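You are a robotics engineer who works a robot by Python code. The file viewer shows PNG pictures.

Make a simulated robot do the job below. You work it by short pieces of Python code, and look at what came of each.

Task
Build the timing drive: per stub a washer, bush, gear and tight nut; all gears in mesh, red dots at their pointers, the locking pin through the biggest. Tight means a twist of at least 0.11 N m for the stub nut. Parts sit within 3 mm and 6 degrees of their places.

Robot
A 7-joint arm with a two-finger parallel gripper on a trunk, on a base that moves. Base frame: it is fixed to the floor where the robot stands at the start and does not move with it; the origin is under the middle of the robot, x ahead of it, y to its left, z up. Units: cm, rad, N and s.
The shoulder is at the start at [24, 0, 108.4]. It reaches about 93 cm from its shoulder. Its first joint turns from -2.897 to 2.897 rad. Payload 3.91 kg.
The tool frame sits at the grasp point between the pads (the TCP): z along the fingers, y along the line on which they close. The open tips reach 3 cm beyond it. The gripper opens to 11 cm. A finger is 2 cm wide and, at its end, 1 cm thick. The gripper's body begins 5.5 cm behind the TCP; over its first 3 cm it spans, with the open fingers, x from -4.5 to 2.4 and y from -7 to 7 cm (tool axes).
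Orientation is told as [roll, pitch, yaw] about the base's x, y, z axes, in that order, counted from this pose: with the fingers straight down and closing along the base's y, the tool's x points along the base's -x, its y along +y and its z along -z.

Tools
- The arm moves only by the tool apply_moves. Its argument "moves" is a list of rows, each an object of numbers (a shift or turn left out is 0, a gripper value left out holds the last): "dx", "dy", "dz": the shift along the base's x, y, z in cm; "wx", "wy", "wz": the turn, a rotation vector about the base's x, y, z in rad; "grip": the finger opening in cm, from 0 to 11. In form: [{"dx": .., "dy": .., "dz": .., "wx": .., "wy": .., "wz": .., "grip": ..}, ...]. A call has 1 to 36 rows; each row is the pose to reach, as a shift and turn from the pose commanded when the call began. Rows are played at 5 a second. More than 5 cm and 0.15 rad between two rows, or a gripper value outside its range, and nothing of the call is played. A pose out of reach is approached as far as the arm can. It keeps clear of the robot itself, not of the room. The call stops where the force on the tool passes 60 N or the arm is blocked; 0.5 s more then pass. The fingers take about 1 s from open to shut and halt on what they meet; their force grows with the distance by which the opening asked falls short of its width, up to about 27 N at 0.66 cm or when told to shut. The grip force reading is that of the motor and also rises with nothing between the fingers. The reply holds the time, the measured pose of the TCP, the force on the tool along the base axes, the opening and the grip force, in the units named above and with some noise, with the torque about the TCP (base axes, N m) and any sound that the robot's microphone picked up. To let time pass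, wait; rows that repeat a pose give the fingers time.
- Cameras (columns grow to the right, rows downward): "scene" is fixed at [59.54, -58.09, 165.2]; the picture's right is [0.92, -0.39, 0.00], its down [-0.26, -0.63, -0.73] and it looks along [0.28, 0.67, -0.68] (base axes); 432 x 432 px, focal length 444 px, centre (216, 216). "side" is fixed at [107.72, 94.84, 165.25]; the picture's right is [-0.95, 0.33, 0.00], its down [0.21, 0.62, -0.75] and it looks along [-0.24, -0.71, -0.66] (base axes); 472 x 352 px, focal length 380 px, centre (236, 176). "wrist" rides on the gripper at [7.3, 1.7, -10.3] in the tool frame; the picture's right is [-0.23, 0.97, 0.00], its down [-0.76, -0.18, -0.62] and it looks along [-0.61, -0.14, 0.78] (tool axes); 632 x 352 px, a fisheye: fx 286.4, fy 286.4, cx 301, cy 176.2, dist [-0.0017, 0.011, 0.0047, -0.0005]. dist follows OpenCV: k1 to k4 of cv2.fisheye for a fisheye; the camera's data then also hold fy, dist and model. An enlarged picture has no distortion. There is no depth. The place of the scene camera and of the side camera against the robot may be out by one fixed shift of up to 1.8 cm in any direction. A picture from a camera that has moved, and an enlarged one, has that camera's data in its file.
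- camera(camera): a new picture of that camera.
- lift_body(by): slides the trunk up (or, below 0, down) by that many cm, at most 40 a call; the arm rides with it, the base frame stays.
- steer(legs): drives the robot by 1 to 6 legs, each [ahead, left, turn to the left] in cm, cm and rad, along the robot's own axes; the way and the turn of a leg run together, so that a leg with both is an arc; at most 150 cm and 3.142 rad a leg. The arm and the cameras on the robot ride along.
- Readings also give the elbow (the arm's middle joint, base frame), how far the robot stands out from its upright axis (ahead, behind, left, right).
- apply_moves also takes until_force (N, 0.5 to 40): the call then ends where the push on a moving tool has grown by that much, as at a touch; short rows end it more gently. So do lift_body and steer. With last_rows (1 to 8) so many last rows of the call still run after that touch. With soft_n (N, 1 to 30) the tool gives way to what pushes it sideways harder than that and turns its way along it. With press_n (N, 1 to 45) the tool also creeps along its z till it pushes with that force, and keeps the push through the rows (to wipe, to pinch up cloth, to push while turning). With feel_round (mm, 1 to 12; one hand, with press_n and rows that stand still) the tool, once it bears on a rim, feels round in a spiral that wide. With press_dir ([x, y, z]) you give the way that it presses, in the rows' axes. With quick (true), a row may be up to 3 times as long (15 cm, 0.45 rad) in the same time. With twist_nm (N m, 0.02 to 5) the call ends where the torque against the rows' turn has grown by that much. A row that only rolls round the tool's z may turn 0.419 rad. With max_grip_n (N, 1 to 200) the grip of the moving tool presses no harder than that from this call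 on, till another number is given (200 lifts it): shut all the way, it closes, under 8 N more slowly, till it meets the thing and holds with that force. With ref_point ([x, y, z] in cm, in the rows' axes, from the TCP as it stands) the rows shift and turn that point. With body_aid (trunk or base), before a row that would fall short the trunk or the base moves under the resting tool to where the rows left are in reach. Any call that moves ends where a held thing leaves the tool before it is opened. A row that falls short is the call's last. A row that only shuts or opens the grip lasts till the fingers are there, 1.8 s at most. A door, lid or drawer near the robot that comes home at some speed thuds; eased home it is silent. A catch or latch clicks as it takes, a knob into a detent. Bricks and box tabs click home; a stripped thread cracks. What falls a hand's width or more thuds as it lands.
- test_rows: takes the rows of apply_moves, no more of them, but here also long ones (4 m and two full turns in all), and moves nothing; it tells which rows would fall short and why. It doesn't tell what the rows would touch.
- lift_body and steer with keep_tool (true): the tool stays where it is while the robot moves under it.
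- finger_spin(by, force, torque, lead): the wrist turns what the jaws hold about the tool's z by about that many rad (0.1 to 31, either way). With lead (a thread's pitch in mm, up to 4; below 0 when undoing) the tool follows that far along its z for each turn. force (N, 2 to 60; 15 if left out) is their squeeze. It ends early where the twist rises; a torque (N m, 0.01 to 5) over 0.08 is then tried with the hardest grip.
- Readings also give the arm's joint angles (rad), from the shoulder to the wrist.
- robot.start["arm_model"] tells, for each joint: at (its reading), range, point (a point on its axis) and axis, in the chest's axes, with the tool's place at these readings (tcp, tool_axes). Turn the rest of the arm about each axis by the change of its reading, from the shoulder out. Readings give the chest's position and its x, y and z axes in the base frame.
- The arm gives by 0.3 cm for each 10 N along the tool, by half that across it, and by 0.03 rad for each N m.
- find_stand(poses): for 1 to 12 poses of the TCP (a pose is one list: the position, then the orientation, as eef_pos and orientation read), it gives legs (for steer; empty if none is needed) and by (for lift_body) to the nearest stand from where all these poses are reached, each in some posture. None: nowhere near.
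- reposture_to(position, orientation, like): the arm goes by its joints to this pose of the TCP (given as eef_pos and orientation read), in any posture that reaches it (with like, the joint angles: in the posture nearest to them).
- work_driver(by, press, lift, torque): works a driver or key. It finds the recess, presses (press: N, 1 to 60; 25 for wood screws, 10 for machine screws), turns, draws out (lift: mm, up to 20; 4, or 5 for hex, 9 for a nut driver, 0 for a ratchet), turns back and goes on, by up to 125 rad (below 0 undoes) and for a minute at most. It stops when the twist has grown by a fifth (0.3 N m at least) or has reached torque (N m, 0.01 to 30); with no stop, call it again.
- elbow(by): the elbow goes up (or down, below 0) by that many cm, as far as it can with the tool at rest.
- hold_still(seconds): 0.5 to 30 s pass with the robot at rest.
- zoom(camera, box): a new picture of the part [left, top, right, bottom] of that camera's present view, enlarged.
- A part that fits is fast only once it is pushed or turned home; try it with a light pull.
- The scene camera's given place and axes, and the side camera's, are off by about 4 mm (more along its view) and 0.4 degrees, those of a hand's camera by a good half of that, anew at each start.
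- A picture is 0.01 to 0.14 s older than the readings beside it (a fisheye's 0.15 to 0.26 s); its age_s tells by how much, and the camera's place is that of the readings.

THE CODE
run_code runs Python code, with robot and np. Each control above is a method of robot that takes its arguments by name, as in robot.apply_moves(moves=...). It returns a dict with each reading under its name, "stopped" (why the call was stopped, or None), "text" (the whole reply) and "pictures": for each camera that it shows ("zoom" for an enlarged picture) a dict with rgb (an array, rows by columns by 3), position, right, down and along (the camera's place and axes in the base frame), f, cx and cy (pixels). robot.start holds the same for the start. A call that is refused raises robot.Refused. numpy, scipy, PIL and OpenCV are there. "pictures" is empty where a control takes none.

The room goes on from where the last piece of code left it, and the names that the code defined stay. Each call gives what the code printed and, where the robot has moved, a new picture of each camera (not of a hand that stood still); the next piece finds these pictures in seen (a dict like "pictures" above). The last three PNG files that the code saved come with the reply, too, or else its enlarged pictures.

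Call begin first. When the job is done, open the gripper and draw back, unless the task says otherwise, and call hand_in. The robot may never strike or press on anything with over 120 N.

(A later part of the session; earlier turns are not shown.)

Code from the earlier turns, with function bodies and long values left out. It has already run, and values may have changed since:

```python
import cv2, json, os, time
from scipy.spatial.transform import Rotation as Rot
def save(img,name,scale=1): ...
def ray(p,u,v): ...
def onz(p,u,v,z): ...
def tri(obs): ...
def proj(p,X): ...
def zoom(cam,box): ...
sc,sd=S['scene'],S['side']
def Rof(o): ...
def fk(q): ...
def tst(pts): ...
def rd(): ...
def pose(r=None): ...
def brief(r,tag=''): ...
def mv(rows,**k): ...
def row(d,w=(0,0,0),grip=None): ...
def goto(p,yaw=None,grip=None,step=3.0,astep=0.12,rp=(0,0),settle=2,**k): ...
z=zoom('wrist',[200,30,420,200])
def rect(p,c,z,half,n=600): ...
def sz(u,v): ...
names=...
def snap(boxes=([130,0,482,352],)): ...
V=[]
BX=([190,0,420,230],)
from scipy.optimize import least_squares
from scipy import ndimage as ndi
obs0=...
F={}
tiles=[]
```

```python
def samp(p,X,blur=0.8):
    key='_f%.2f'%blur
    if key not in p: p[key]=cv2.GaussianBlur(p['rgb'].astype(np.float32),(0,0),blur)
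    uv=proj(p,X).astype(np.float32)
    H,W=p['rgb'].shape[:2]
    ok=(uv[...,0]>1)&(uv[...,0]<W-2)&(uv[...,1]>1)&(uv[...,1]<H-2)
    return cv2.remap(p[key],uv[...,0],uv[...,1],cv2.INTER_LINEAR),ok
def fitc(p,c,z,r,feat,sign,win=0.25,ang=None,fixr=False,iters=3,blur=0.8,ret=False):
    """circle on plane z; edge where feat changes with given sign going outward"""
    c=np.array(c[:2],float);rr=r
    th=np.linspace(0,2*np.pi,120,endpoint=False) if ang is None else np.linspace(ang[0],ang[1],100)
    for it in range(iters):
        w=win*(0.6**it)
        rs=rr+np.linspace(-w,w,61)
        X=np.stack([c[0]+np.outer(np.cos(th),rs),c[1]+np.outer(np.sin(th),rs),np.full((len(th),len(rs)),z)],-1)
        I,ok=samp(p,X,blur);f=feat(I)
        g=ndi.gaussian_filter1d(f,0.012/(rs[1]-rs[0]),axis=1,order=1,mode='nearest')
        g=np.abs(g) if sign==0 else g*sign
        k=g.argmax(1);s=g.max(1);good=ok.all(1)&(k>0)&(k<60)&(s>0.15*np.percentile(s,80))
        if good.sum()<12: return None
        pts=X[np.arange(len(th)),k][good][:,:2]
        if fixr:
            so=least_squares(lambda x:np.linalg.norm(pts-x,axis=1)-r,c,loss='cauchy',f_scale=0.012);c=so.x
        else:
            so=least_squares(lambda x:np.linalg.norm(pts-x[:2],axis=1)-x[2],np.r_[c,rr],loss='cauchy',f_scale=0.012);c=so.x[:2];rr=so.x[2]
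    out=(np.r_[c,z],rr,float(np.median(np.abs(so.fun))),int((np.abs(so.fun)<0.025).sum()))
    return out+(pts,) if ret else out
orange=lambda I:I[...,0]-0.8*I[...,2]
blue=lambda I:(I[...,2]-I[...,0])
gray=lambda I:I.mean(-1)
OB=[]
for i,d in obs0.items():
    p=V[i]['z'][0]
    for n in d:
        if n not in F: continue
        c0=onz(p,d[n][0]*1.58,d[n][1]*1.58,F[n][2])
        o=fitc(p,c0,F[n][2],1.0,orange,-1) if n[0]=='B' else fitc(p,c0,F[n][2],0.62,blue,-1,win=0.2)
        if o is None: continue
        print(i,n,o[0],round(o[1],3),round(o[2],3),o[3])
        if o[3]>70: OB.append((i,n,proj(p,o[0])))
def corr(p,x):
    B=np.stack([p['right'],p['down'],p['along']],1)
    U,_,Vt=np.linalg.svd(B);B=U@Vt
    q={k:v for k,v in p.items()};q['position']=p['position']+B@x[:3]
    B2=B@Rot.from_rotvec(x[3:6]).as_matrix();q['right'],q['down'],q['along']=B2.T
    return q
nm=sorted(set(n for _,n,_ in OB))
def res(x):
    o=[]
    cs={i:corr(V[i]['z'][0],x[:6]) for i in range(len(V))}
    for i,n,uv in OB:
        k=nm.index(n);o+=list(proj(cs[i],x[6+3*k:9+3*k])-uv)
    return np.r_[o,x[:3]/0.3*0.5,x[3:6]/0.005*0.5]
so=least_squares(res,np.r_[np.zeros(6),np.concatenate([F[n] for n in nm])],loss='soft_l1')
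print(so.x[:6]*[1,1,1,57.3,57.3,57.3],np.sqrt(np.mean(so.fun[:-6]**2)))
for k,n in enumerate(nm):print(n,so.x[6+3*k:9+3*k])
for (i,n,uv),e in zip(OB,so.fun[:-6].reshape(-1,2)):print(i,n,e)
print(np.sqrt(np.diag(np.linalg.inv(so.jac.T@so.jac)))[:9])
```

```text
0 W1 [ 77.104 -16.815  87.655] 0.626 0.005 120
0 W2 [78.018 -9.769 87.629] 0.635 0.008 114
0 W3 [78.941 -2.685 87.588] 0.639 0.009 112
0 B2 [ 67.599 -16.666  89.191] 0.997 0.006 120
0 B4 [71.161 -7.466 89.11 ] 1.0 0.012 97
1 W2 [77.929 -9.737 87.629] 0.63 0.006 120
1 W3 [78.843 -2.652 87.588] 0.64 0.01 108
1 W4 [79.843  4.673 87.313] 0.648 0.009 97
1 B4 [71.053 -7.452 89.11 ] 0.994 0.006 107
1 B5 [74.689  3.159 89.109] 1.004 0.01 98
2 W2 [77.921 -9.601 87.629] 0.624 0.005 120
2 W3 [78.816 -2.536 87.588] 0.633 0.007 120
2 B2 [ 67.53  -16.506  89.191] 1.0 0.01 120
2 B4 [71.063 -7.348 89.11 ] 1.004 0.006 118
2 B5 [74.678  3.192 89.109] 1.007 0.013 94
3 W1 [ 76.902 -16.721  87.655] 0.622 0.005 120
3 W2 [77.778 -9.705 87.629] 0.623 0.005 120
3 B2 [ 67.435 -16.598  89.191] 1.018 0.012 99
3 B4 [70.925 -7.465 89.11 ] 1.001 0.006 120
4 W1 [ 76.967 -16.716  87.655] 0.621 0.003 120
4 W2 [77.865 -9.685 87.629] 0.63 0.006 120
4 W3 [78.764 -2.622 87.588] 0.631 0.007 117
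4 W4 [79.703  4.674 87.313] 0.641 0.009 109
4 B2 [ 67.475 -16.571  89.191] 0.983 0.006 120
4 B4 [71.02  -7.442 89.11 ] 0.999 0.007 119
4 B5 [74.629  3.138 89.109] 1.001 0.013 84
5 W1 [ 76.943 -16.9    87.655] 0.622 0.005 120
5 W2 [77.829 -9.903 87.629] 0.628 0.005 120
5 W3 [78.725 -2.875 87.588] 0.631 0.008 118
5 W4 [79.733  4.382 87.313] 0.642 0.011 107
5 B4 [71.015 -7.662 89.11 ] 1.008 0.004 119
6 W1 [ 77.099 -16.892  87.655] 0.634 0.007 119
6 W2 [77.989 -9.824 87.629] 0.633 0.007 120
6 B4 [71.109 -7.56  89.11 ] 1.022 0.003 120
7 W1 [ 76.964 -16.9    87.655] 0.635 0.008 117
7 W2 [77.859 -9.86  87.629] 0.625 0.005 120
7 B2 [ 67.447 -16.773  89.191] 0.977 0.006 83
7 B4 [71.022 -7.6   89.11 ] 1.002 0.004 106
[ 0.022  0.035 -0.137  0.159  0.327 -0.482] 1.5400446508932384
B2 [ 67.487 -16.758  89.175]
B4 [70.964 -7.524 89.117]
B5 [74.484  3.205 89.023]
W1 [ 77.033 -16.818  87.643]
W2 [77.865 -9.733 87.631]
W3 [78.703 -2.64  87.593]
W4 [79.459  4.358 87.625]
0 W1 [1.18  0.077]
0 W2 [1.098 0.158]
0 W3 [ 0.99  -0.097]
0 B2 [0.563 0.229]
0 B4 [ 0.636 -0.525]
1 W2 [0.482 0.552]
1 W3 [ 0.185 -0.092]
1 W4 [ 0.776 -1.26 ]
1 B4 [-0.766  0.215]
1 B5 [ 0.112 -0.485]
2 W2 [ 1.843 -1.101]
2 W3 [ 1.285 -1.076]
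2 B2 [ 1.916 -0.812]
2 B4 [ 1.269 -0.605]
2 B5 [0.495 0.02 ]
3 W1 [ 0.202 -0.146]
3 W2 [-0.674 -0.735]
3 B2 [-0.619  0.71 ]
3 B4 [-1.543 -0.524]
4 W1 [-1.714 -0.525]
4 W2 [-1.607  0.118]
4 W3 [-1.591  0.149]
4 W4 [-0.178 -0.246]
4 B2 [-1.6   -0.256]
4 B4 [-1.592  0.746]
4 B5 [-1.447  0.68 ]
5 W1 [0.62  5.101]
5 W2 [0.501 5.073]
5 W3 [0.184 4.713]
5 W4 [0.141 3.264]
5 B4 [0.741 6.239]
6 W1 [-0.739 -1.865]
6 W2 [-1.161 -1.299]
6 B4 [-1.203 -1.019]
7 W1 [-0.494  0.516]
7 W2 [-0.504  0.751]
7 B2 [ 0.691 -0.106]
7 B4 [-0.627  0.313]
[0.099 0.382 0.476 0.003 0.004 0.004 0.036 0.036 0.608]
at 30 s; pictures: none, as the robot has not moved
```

```python
r=goto([76,0,102],0.6); brief(r)
r=goto([80,25,104],1.4); brief(r)
r=goto([84,40,104],np.pi/2); print(r['text'])
VP=[snap(([170,0,450,240],))]
save(VP[0]['z'][0]['rgb'],'a.png',1.6)
```

```text
pos [75.84, 0.09, 102.13] ori [0.002, -0.004, 0.603] F [-0.4, 0.4, 0.0] [-0.16, 0.01, -0.33] T [0.01, 0.0, -0.04] gap 11.02 gf 0.1 stop None
 pos [79.99, 25.17, 103.95] ori [0.004, 0.004, 1.401] F [0.1, 0.0, 0.1] [0.18, 0.47, -0.29] T [0.0, 0.02, -0.01] gap 11.02 gf 0.0 stop None
time_s: 36.9
eef_pos: [83.98, 39.83, 103.99]
orientation: [-0.002, -0.007, 1.57]
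ft_force: [-1.0, 0.1, 0.1]
mean force: [0.11, 0.65, -0.01]
ft_torque: [0.03, -0.02, 0.0]
finger_gap: 11.02
gripper_force: 0.1
joint angles: [-1.337, 1.777, 1.367, 1.548, 1.372, 1.777, 1.316]
elbow: [48.99, 45.44, 116.86]
joints allow a turn about the tool's z of: [1.571, -3.142]
trunk travel left (down, up): [-59.9, 8.3]
robot x, y, heading: [13.53, 12.47, -0.007]
stands out: [77.3, 34.0, 39.7, 34.0]
chest position: [27.62, 12.08, 108.61]
chest axes: [[1.0, -0.0061, 0.0], [0.0061, 1.0, 0.0001], [0.0, -0.0001, 1.0]]
at 37 s; pictures: scene, wrist, side, a.png
```

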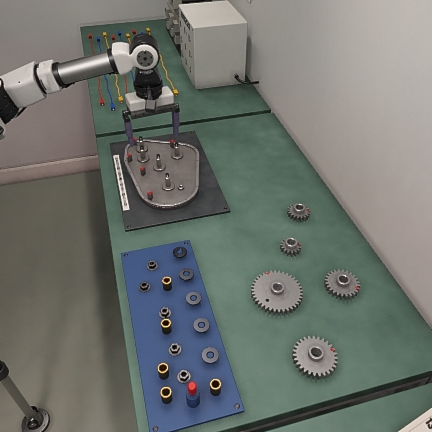

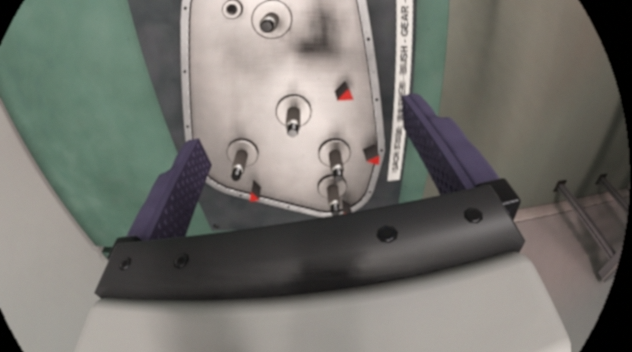

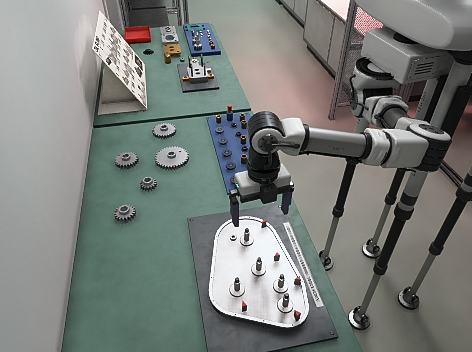

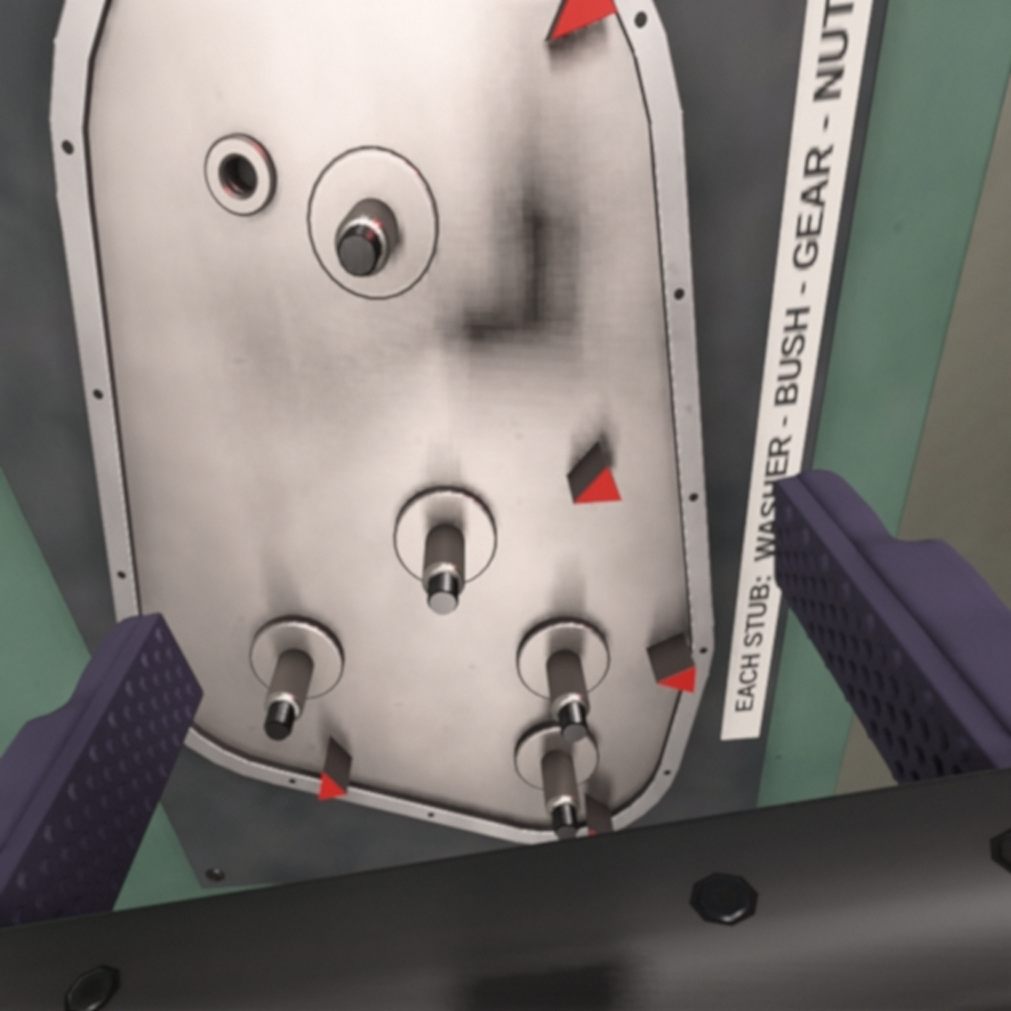

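```python
BP=([170,0,450,240],)
for p,yaw in [((84,49,102),np.pi/2),((83,46,101),2.4),((82,44,102),3.1),((82,40,101),3.9),((84,37,102),4.6)]:
    r=goto(p,yaw); brief(r); VP.append(snap(BP))
print(r['text'])
save(np.vstack([np.hstack([v['z'][0]['rgb'] for v in VP[i:i+3]]) for i in (0,3)]),'a.png')
```

```text
pos [84.25, 48.92, 101.98] ori [-0.004, 0.008, 1.569] F [0.8, -0.6, 0.1] [0.24, 0.49, -0.21] T [-0.03, -0.01, 0.01] gap 11.02 gf 0.0 stop None
 pos [82.88, 46.12, 100.9] ori [-0.002, -0.003, 2.407] F [0.0, 0.4, 0.5] [0.44, -0.46, 0.47] T [0.03, -0.01, 0.01] gap 11.02 gf 0.2 stop None
 pos [82.03, 43.96, 102.04] ori [-0.002, -0.002, 3.094] F [0.6, -0.9, 1.1] [0.0, 0.41, -0.42] T [0.02, -0.02, 0.04] gap 11.02 gf 0.0 stop None
 pos [81.9, 40.07, 101.02] ori [-0.001, 0.004, -2.373] F [0.2, -0.2, 0.3] [0.15, -0.08, -0.08] T [-0.03, -0.02, -0.01] gap 11.02 gf 0.1 stop None
 pos [83.99, 37.08, 101.99] ori [0.003, 0.001, -1.684] F [-0.1, 0.0, 0.2] [-0.12, -0.43, 0.21] T [-0.01, -0.01, 0.02] gap 11.02 gf 0.2 stop None
time_s: 47.9
eef_pos: [83.99, 37.08, 101.99]
orientation: [0.003, 0.001, -1.684]
ft_force: [-0.1, 0.0, 0.2]
mean force: [-0.12, -0.43, 0.21]
ft_torque: [-0.01, -0.01, 0.02]
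finger_gap: 11.02
gripper_force: 0.2
joint angles: [-1.349, 1.929, 1.546, 1.628, 1.213, 1.571, -1.747]
elbow: [48.64, 43.82, 121.04]
joints allow a turn about the tool's z of: [4.712, -1.047]
trunk travel left (down, up): [-59.9, 8.3]
robot x, y, heading: [13.53, 12.47, -0.007]
stands out: [77.5, 34.0, 39.1, 34.0]
chest position: [27.49, 12.07, 108.37]
chest axes: [[1.0, -0.006, 0.0001], [0.006, 1.0, 0.0001], [-0.0001, -0.0001, 1.0]]
at 48 s; pictures: scene, wrist, side, a.png
```

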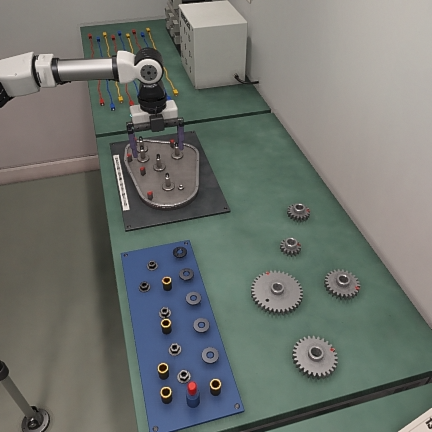

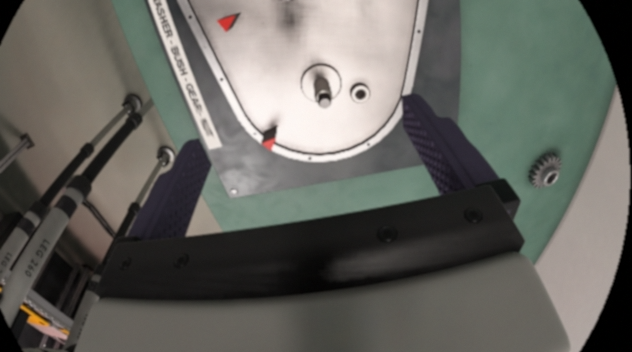

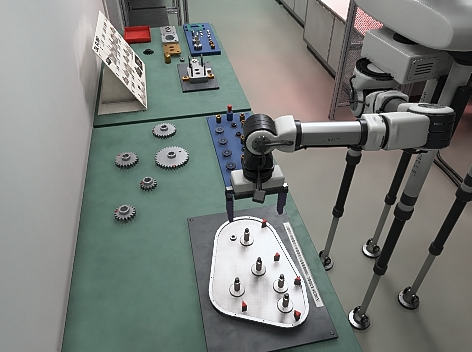

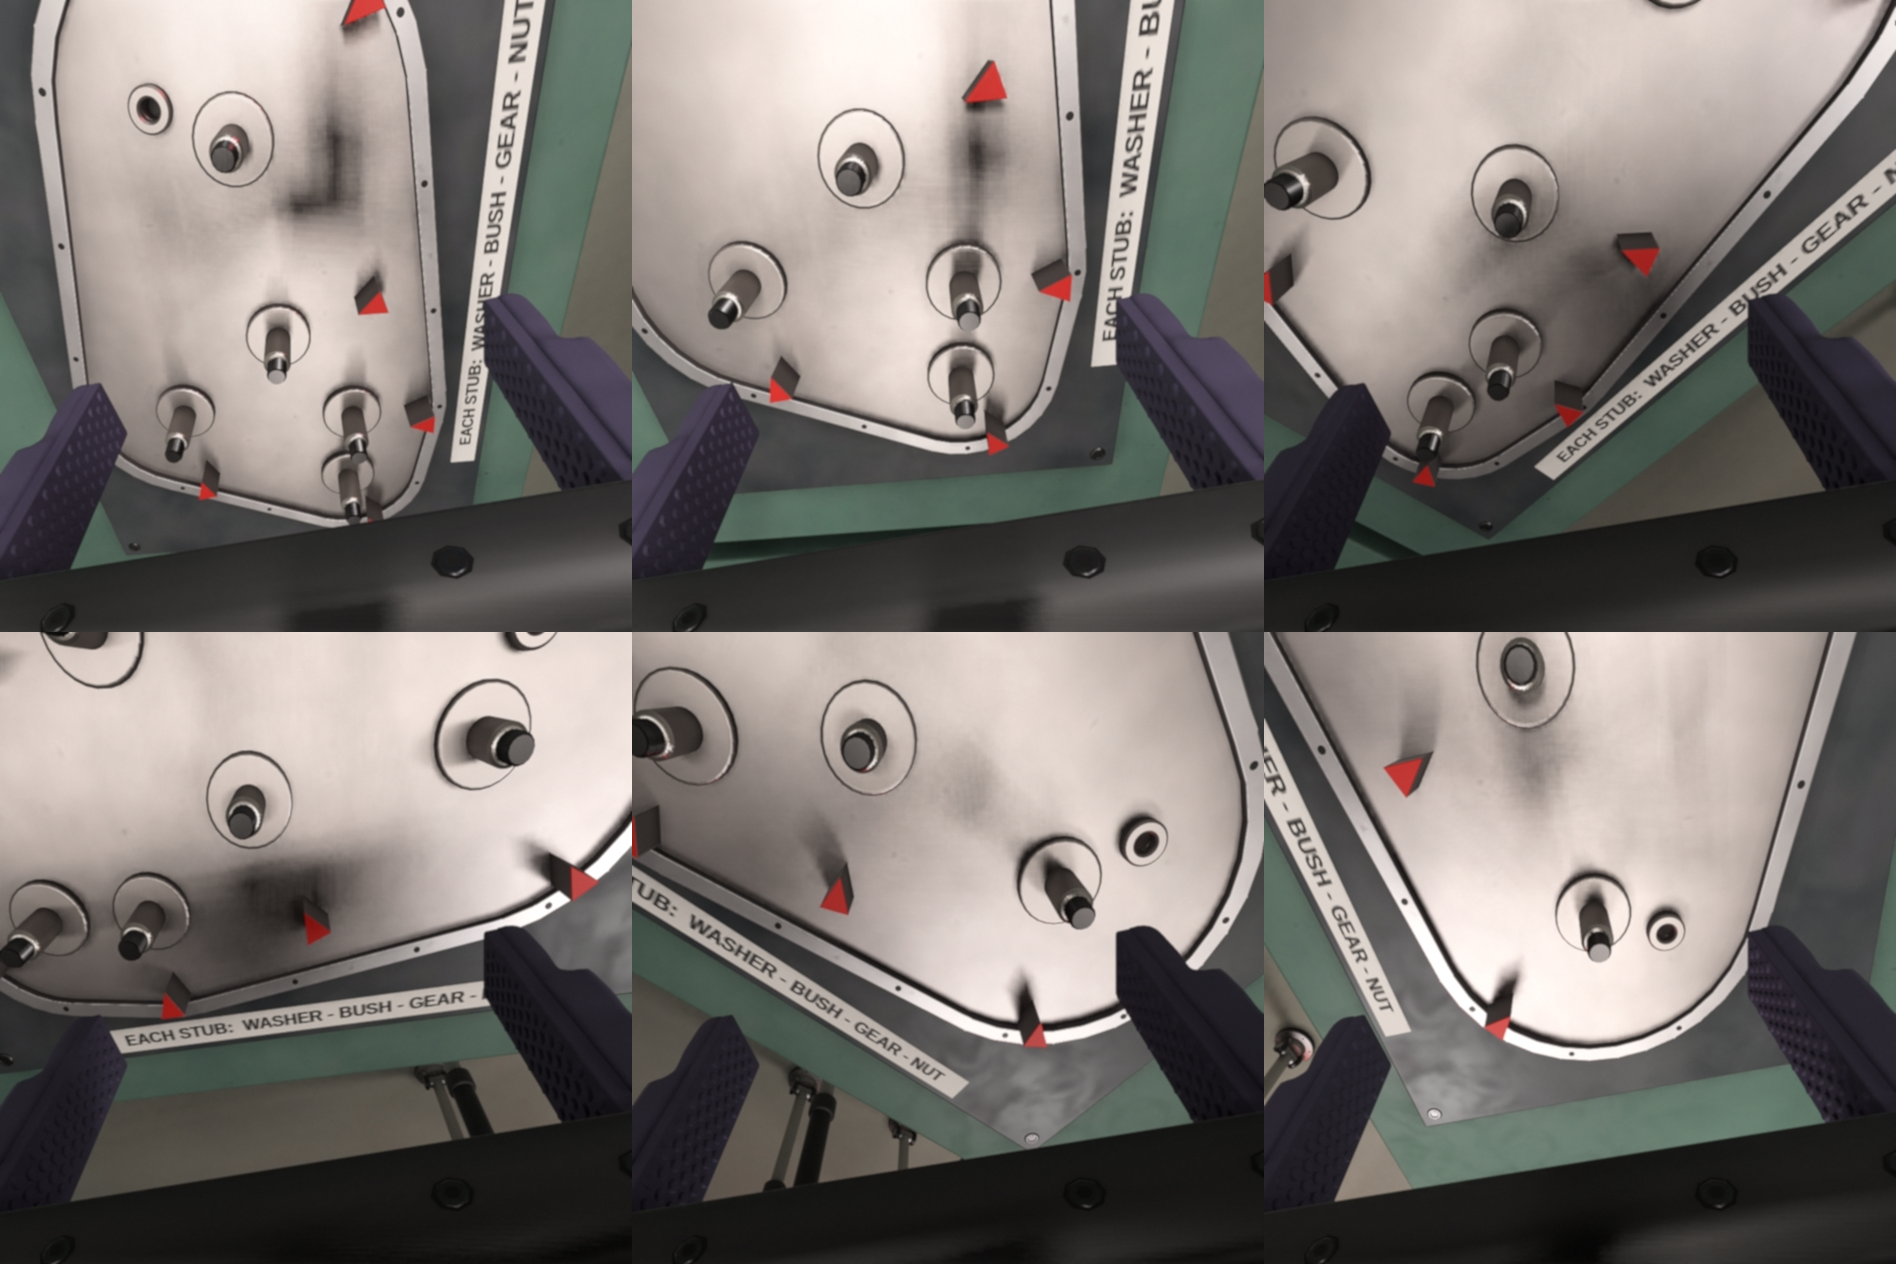

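```python
XC=so.x[:6].copy()
ob={0:dict(tA=(225,157),tB=(276,374),tC=(175,451),tD=(358,451),tE=(353,516),bA=(233,139),bB=(278,336),bC=(186,412),bD=(352,413),so=(150,109),pA=(343,26),pB=(358,314),pD=(410,427),pC=(206,482)),
1:dict(tB=(218,181),tC=(88,315),tD=(337,318),tE=(333,418),bB=(229,159),bC=(115,281),bD=(331,284),bE=(329,377),pB=(334,102),pD=(405,290),pC=(142,374),pE=(356,430)),
2:dict(tB=(244,219),tC=(19,192),tD=(235,388),tE=(163,454),bB=(251,194),bC=(58,169),bD=(242,346),bE=(177,405),pB=(357,250),pD=(290,404),pE=(165,463)),
3:dict(tA=(517,117),tB=(241,193),tD=(131,316),tE=(14,324),bA=(484,103),bB=(249,169),bD=(151,281),bE=(49,286),pB=(304,278),pD=(167,360),pA=(570,232)),
4:dict(tA=(449,282),tB=(225,119),bA=(427,250),bB=(236,107),so=(511,210),pB=(210,243),pA=(407,390)),
5:dict(tA=(335,318),tB=(255,32),bA=(329,283),so=(402,299),pB=(162,123),pA=(246,382))}
G={}
for n in sorted(set(k for d in ob.values() for k in d)):
    o=[(corr(VP[i]['z'][0],XC),*d[n]) for i,d in ob.items() if n in d]
    G[n],e=tri(o);print(n,G[n],e)
import itertools
for a,b in itertools.combinations('ABCDE',2): print(a,b,round(np.linalg.norm((G['t'+a]+G['b'+a]-G['t'+b]-G['b'+b])[:2])/2,2))
for a in 'ABCDE':
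    d=G['p'+a]-G['b'+a];print(a,np.linalg.norm(d[:2]),np.degrees(np.arctan2(d[1],d[0])))
d=G['so']-G['bA'];print(np.linalg.norm(d[:2]),np.degrees(np.arctan2(d[1],d[0])))
save(np.hstack([rect(corr(VP[i]['z'][0],XC),(83,43),G['pB'][2],14,800) for i in (0,1)]),'a.png')
```

```text
bA [85.584 34.99  87.891] [0.028, 0.125, 0.056, 0.055]
bB [85.898 44.65  88.033] [0.069, 0.164, 0.014, 0.053, 0.149]
bC [92.617 48.172 88.457] [0.136, 0.085, 0.066]
bD [82.623 50.672 88.141] [0.093, 0.107, 0.056, 0.05]
bE [83.698 55.55  88.278] [0.007, 0.091, 0.086]
pA [80.311 32.253 89.969] [0.042, 0.159, 0.122, 0.093]
pB [81.41  43.474 89.874] [0.076, 0.086, 0.065, 0.078, 0.025, 0.082]
pC [92.176 51.876 90.984] [0.095, 0.095]
pD [79.472 50.853 90.329] [0.116, 0.103, 0.096, 0.055]
pE [82.762 57.849 90.355] [0.019, 0.019]
so [88.693 33.166 88.14 ] [0.022, 0.019, 0.013]
tA [85.569 35.064 92.092] [0.039, 0.061, 0.01, 0.028]
tB [85.873 44.675 92.21 ] [0.021, 0.123, 0.106, 0.016, 0.095, 0.104]
tC [92.573 48.142 92.418] [0.146, 0.131, 0.033]
tD [82.59  50.721 91.987] [0.084, 0.099, 0.076, 0.029]
tE [83.614 55.54  92.31 ] [0.106, 0.105, 0.164, 0.042]
A B 9.64
A C 14.89
A D 15.95
A E 20.61
B C 7.56
B D 6.87
B E 11.11
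C D 10.31
C E 11.6
D E 4.96
A 5.9411046522487485 -152.56626337391825
B 4.63927642254607 -165.30850999882193
C 3.73028788176322 96.78940805393742
D 3.156482987414483 176.71905220771964
E 2.4816452668595033 112.1419357530597
3.605112738768467 -30.392661511981583
at 48 s; pictures: a.png
```

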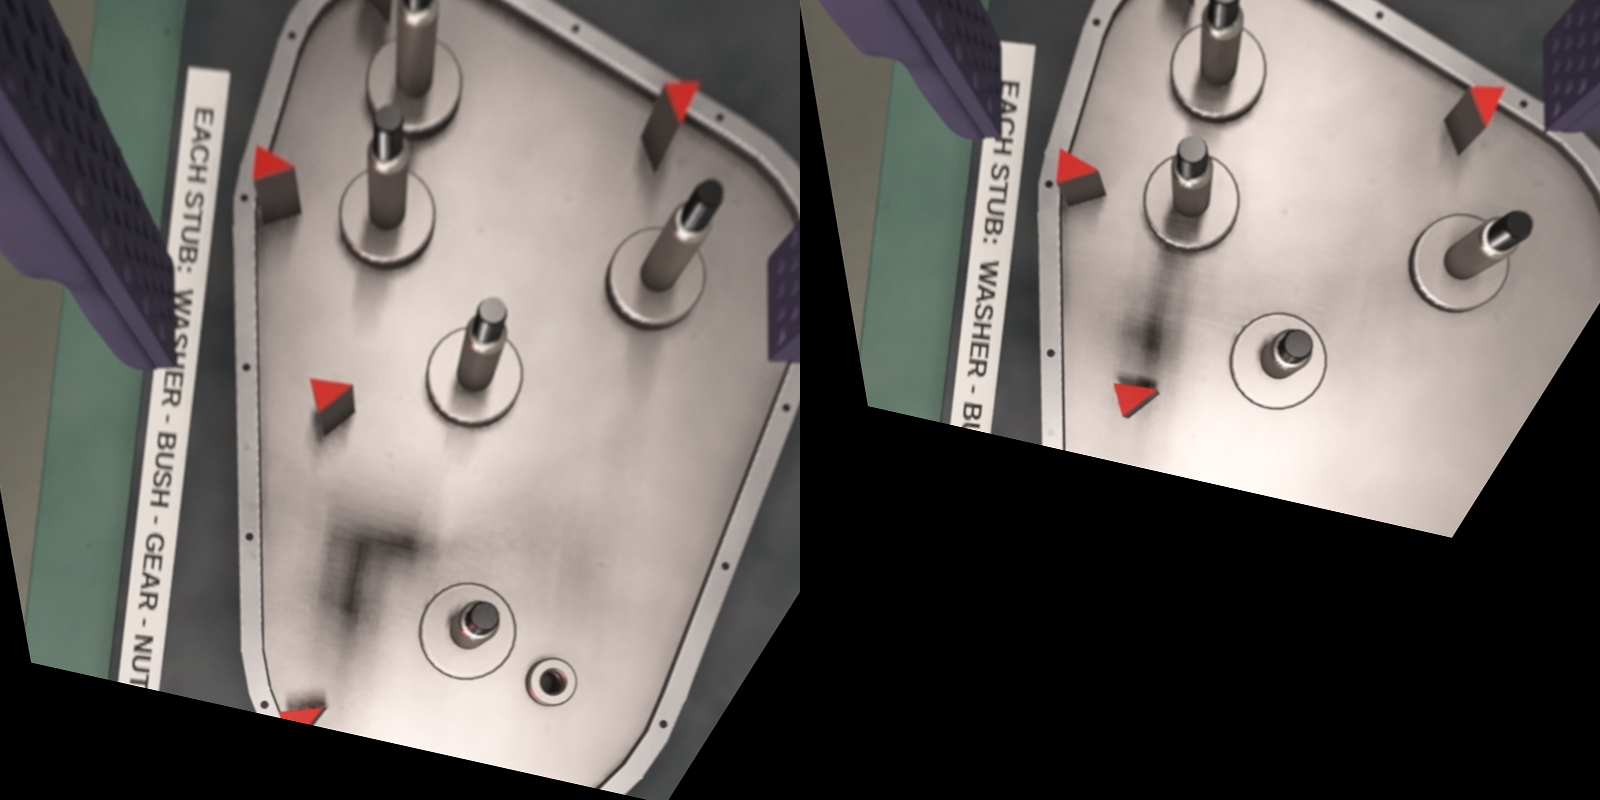

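```python
def zat(X,half=50,cam='wrist',full=None):
    full=full or robot.camera(camera=cam)['pictures'][cam]
    u,v=proj(corr(full,XC) if cam=='wrist' else full,X)
    H,W=full['rgb'].shape[:2]
    l=int(np.clip(u-half,0,W-2*half));t=int(np.clip(v-half,0,H-2*half))
    z=zoom(cam,[l,t,l+2*half,t+2*half])
    return corr(z,XC) if cam=='wrist' else z
r=goto([85,37.5,97],4.6); brief(r); rd()
z=zat([86.5,34.5,90],55)
save(z['rgb'],'a.png',1.5)
z2=zat([85.6,35,90],15,'side'); z3=zat([77,-16.8,87],15,'scene')
save(np.hstack([cv2.resize(z2['rgb'],(500,500)),cv2.resize(z3['rgb'],(500,500))]),'b.png')
```

```text
pos [85.02, 37.44, 96.92] ori [0.002, -0.001, -1.685] F [0.2, 0.8, -0.5] [0.06, 0.1, -0.5] T [-0.03, -0.02, -0.01] gap 11.02 gf 0.1 stop None
at 50 s; pictures: scene, wrist, side, a.png, b.png
```

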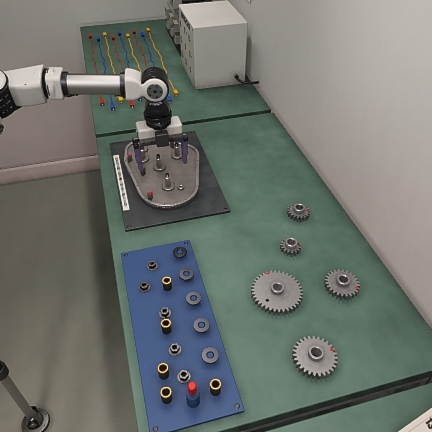

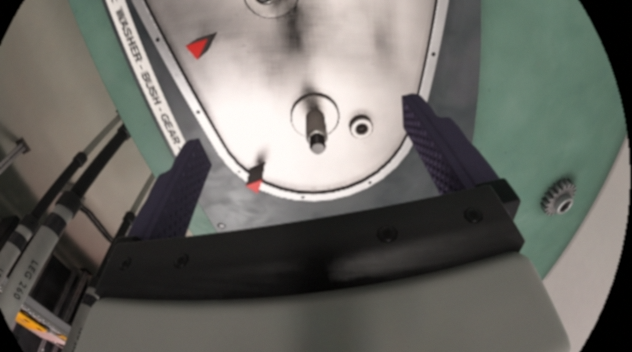

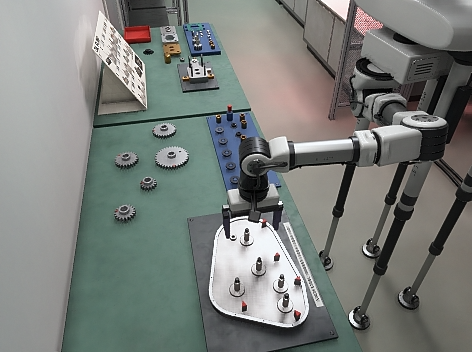

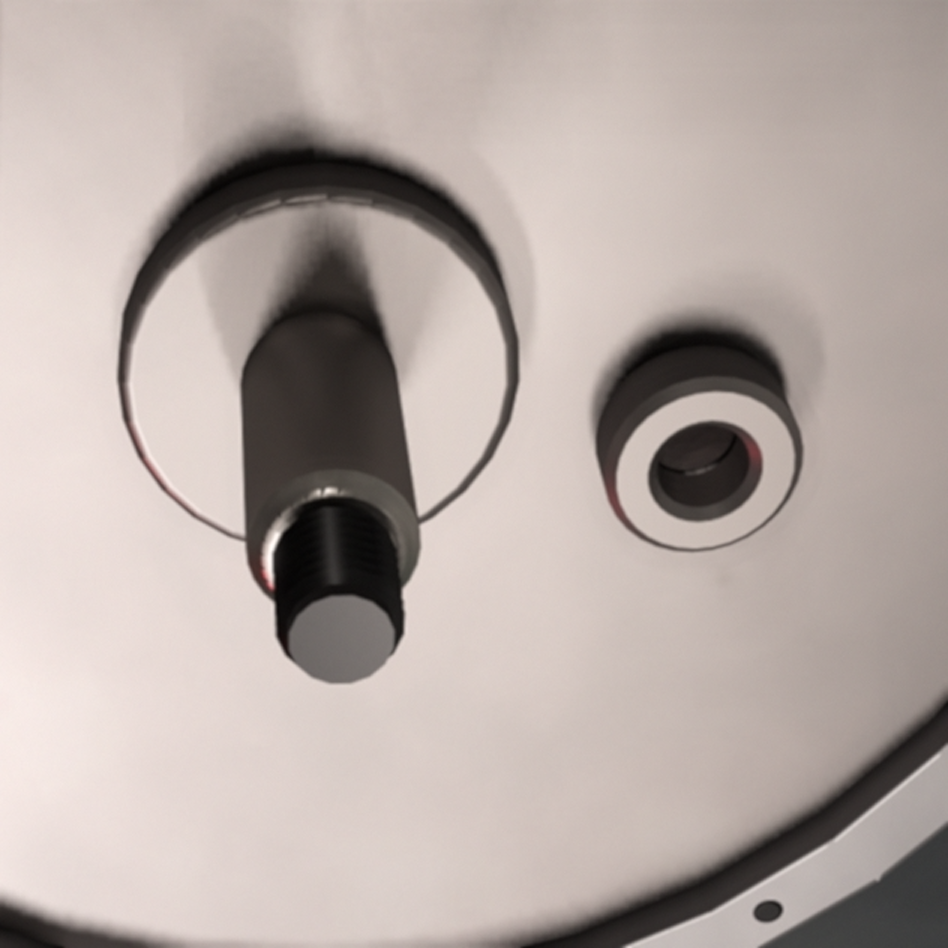

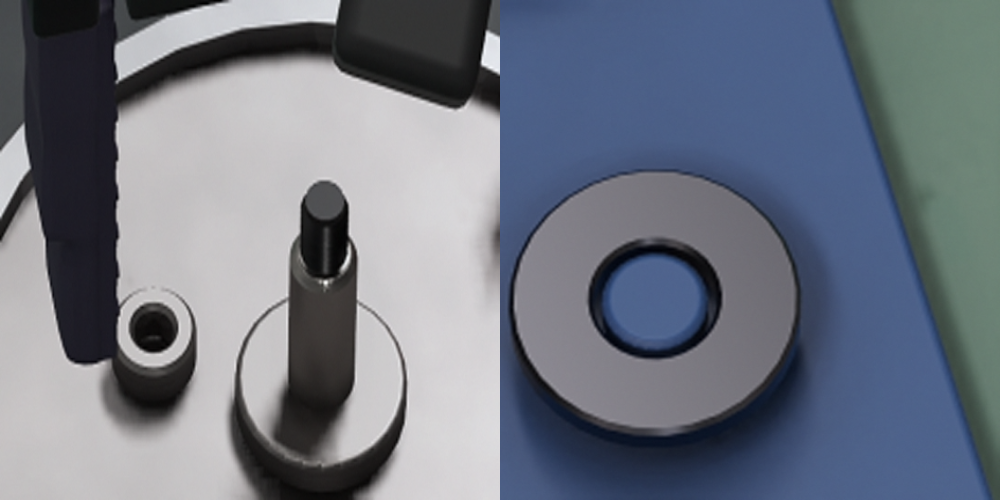

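```python
VP.append(snap(BP))
red=lambda I:I[...,0]-0.5*(I[...,1]+I[...,2])
def redtri(p,c,z,half=1.5,n=200):
    im=rect(p,c,z,half,n).astype(np.float32)
    f=red(im)/(im[...,0]+20)
    if f.max()<0.35: return None
    f2=red(im); m0=f>0.35
    m=(f2>0.5*np.median(f2[m0])).astype(np.uint8)
    lab,k=ndi.label(m)
    j=1+np.argmax(ndi.sum(m,lab,range(1,k+1)));m=(lab==j)
    ys,xs=np.nonzero(m);px=2*half/(n-1)
    if m[0].any() or m[-1].any() or m[:,0].any() or m[:,-1].any(): return None
    P=np.c_[c[0]-half+xs*px,c[1]+half-ys*px]
    return np.r_[P.mean(0),z],len(xs)*px*px,P
def darkdot(p,c,z,half=0.32,n=41):
    s=np.linspace(-half,half,n);X,Y=np.meshgrid(c[0]+s,c[1]+s)
    I,ok=samp(p,np.stack([X,Y,np.full_like(X,z)],-1),0.6)
    if not ok.all(): return None
    g=I.mean(-1);hi=np.percentile(g,80);lo=g.min()
    if hi-lo<30: return None
    m=g<(hi+lo)/2;lab,k=ndi.label(m)
    best=None
    for j in range(1,k+1):
        mm=lab==j
        if mm[0].any() or mm[-1].any() or mm[:,0].any() or mm[:,-1].any(): continue
        a=mm.sum()*(s[1]-s[0])**2
        if 0.02<a<0.12 and (best is None or a>best[1]): best=(np.array([X[mm].mean(),Y[mm].mean(),z]),a)
    return best
pcs=[corr(v['z'][0],XC) for v in VP]
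# rim holes, by hand
hob={'h1':[(0,400,12)],'h2':[(0,424,184),(1,437,116),(2,503,194),(3,416,317)],'h3':[(0,433,311),(1,445,272),(2,399,315),(3,295,350)],}
for n,o in hob.items():
    if len(o)>1: print(n,tri([(pcs[i],u,v) for i,u,v in o]))
ims=[rect(p,(85,43),88.3,17,600) for p in pcs]
save(np.vstack([np.hstack(ims[:3]),np.hstack(ims[3:6])]),'a.png')
for i,p in enumerate(pcs):
    for a in 'ABCDE':
        o=fitc(p,G['b'+a],88.0,1.75,gray,-1,win=0.2,blur=0.6)
        o2=fitc(p,G['t'+a],92.15,0.43,gray,0,win=0.12,blur=0.6)
        print(i,a,o and (o[0],round(o[1],3),o[3]),o2 and (o2[0],round(o2[1],3),o2[3]))
```

```text
h2 (array([78.582, 40.008, 91.715]), [2.237, 4.376, 1.28, 1.124])
h3 (array([78.627, 45.268, 92.229]), [2.125, 4.066, 1.215, 1.025])
0 A (array([85.608, 35.095, 88.   ]), np.float64(1.733), 100) (array([85.56 , 35.059, 92.15 ]), np.float64(0.556), 95)
0 B (array([85.864, 44.743, 88.   ]), np.float64(1.728), 67) (array([85.851, 44.747, 92.15 ]), np.float64(0.516), 95)
0 C (array([92.727, 48.442, 88.   ]), np.float64(1.742), 74) (array([92.637, 48.325, 92.15 ]), np.float64(0.497), 70)
0 D (array([82.568, 50.786, 88.   ]), np.float64(1.728), 67) (array([82.556, 50.803, 92.15 ]), np.float64(0.509), 71)
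0 E (array([83.557, 55.745, 88.   ]), np.float64(1.744), 53) (array([83.592, 55.711, 92.15 ]), np.float64(0.472), 72)
1 A None None
1 B (array([86.021, 44.591, 88.   ]), np.float64(1.741), 99) (array([86.048, 44.666, 92.15 ]), np.float64(0.438), 98)
1 C (array([92.918, 48.312, 88.   ]), np.float64(1.757), 81) (array([92.487, 48.044, 92.15 ]), np.float64(0.477), 70)
1 D (array([82.72 , 50.671, 88.   ]), np.float64(1.732), 75) (array([82.7  , 50.786, 92.15 ]), np.float64(0.413), 97)
1 E (array([83.733, 55.633, 88.   ]), np.float64(1.733), 60) (array([83.667, 55.722, 92.15 ]), np.float64(0.436), 104)
2 A None None
2 B (array([85.86 , 44.727, 88.   ]), np.float64(1.739), 91) (array([85.812, 44.774, 92.15 ]), np.float64(0.441), 105)
2 C (array([92.784, 48.469, 88.   ]), np.float64(1.743), 78) (array([92.587, 48.159, 92.15 ]), np.float64(0.568), 66)
2 D (array([82.568, 50.774, 88.   ]), np.float64(1.751), 69) (array([82.568, 50.811, 92.15 ]), np.float64(0.501), 83)
2 E (array([83.597, 55.78 , 88.   ]), np.float64(1.741), 76) (array([83.754, 55.531, 92.15 ]), np.float64(0.409), 55)
3 A (array([85.624, 34.979, 88.   ]), np.float64(1.74), 95) (array([85.583, 34.919, 92.15 ]), np.float64(0.421), 105)
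3 B (array([85.894, 44.671, 88.   ]), np.float64(1.741), 117) (array([85.828, 44.71 , 92.15 ]), np.float64(0.431), 100)
3 C (array([92.854, 48.395, 88.   ]), np.float64(1.791), 52) None
3 D (array([82.61 , 50.752, 88.   ]), np.float64(1.747), 79) (array([82.559, 50.814, 92.15 ]), np.float64(0.444), 102)
3 E (array([83.627, 55.732, 88.   ]), np.float64(1.743), 80) (array([83.63 , 55.728, 92.15 ]), np.float64(0.519), 49)
4 A (array([85.512, 35.014, 88.   ]), np.float64(1.742), 90) (array([85.534, 35.041, 92.15 ]), np.float64(0.517), 83)
4 B (array([85.779, 44.744, 88.   ]), np.float64(1.744), 102) (array([85.859, 44.709, 92.15 ]), np.float64(0.493), 112)
4 C None None
4 D (array([82.472, 50.86 , 88.   ]), np.float64(1.756), 82) (array([82.543, 50.785, 92.15 ]), np.float64(0.532), 37)
4 E None None
5 A (array([85.515, 35.051, 88.   ]), np.float64(1.735), 91) (array([85.515, 34.957, 92.15 ]), np.float64(0.42), 103)
5 B (array([85.784, 44.702, 88.   ]), np.float64(1.726), 65) (array([85.783, 44.671, 92.15 ]), np.float64(0.45), 100)
5 C None None
5 D None None
5 E None None
6 A (array([85.497, 35.033, 88.   ]), np.float64(1.746), 92) (array([85.52 , 35.014, 92.15 ]), np.float64(0.498), 82)
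6 B (array([85.769, 44.77 , 88.   ]), np.float64(1.742), 78) (array([85.852, 44.757, 92.15 ]), np.float64(0.496), 112)
6 C None None
6 D None None
6 E None None
at 50 s; pictures: scene, wrist, side, a.png
```

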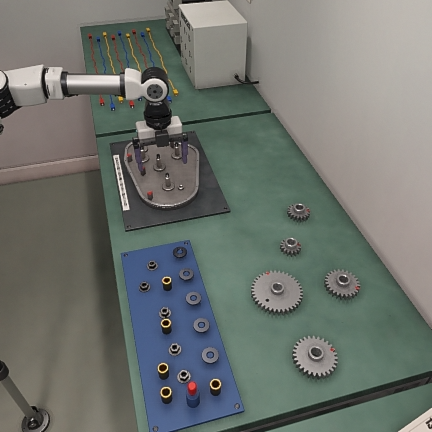

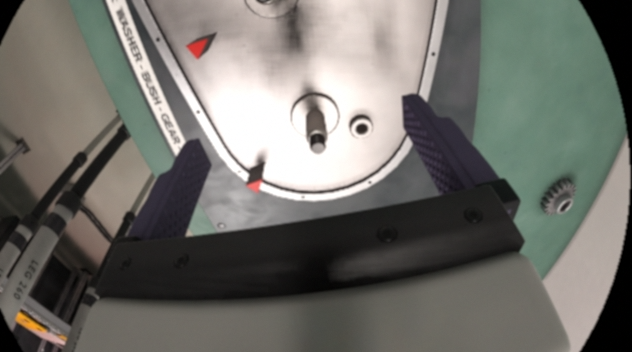

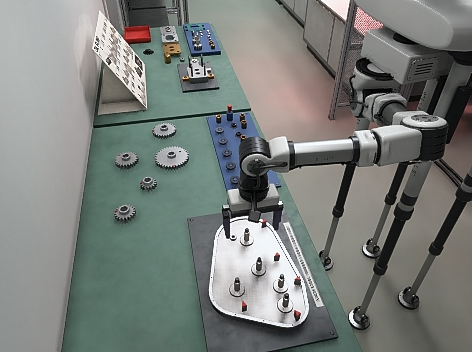

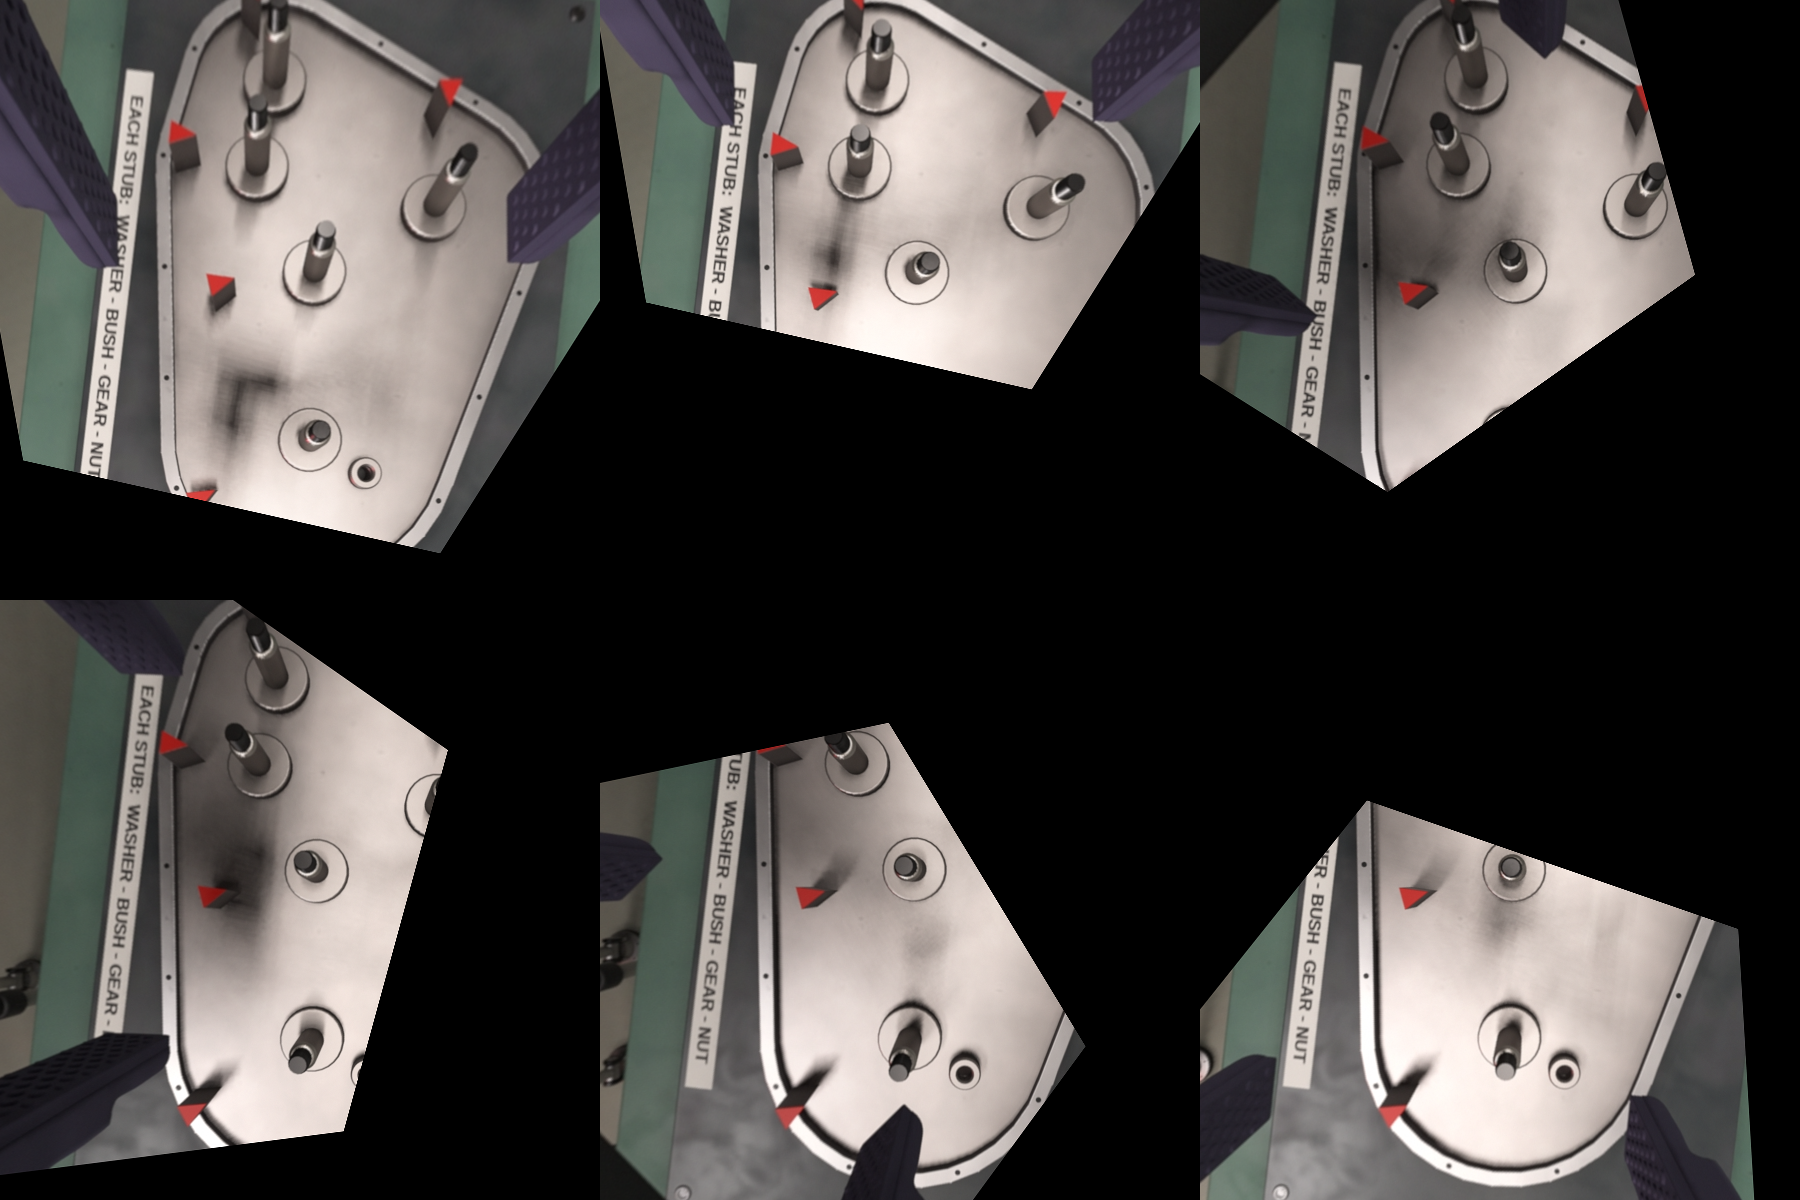

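```python
H0=[(194,48),(163,155),(164,266),(166,377),(176,487),(249,566),(357,571),(438,500),(479,397),(519,293),(546,187),(476,103),(381,44)]
PM={}
for k,(u,v) in enumerate(H0): PM['h%d'%k]=np.array([68+u*34/599,60-v*34/599,88.25])
for a,xy in dict(A=(85.56,35.03),B=(85.85,44.71),C=(92.78,48.42),D=(82.58,50.77),E=(83.62,55.73)).items(): PM['b'+a]=np.array([*xy,88.0])
for a in 'ABCDE':
    d=(G['p'+a]-PM['b'+a])[:2];d/=np.linalg.norm(d)
    PM['p'+a]=np.r_[G['p'+a][:2]+0.85*d,90.0]
PM['pC'][1]+=0.5
PM['so']=np.array([88.69,33.17,88.2])
def detect_plate(p,use='hbps',tol=0.3):
    O={}
    for n,X in PM.items():
        if n[0] not in use: continue
        if (X-p['position'])@p['along']<3: continue
        if n[0]=='h':
            o=darkdot(p,X,X[2],half=0.4,n=51)
            if o: O[n]=proj(p,o[0])
        elif n[0]=='b':
            o=fitc(p,X,X[2],1.74,gray,-1,win=0.22,blur=0.6)
            if o and o[3]>64 and abs(o[1]-1.742)<0.025: O[n]=proj(p,o[0])
        elif n[0]=='s':
            o=fitc(p,X,X[2],0.8,gray,-1,win=0.2,blur=0.6)
            if o and o[3]>80: O[n]=proj(p,o[0])
        elif n[0]=='p':
            o=redtri(p,X,X[2])
            if o and 0.82<o[1]<1.12: O[n]=proj(p,o[0])
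    return O
for i,p in enumerate(pcs):
    print(i,[(a,round(o[1],2)) for a in 'ABCDE' for o in [redtri(p,PM['p'+a],90.0)] if o])
OP=[detect_plate(p) for p in pcs]
for O in OP: print(list(O))
```

```text
0 [('A', 0.55), ('B', 0.91), ('C', 1.05), ('D', 0.97), ('E', 0.12)]
1 [('B', 0.9), ('D', 0.91), ('E', 1.0)]
2 [('B', 0.94), ('C', 0.41), ('D', 0.96), ('E', 1.04)]
3 [('A', 0.93), ('B', 0.93), ('D', 0.97)]
4 [('A', 0.97), ('B', 0.92), ('D', 0.25)]
5 [('A', 0.97), ('B', 0.9)]
6 [('A', 0.96), ('B', 0.91)]
['h0', 'h1', 'h2', 'h3', 'h7', 'h8', 'h9', 'h11', 'h12', 'bA', 'bB', 'bC', 'pB', 'pC', 'pD', 'so']
['h0', 'h1', 'h2', 'h11', 'h12', 'bB', 'bC', 'bD', 'pB', 'pD', 'pE']
['h0', 'h2', 'h3', 'h12', 'bB', 'bC', 'bD', 'bE', 'pB', 'pD', 'pE']
['h0', 'h2', 'h3', 'h4', 'bA', 'bB', 'bD', 'bE', 'pA', 'pB', 'pD']
['h2', 'h3', 'h4', 'h5', 'h6', 'bA', 'bB', 'bD', 'pA', 'pB', 'so']
['h2', 'h3', 'h4', 'h5', 'h6', 'h8', 'bA', 'bB', 'pA', 'pB', 'so']
['h3', 'h4', 'h5', 'h6', 'h8', 'bA', 'bB', 'pA', 'pB', 'so']
at 50 s; pictures: none, as the robot has not moved
```

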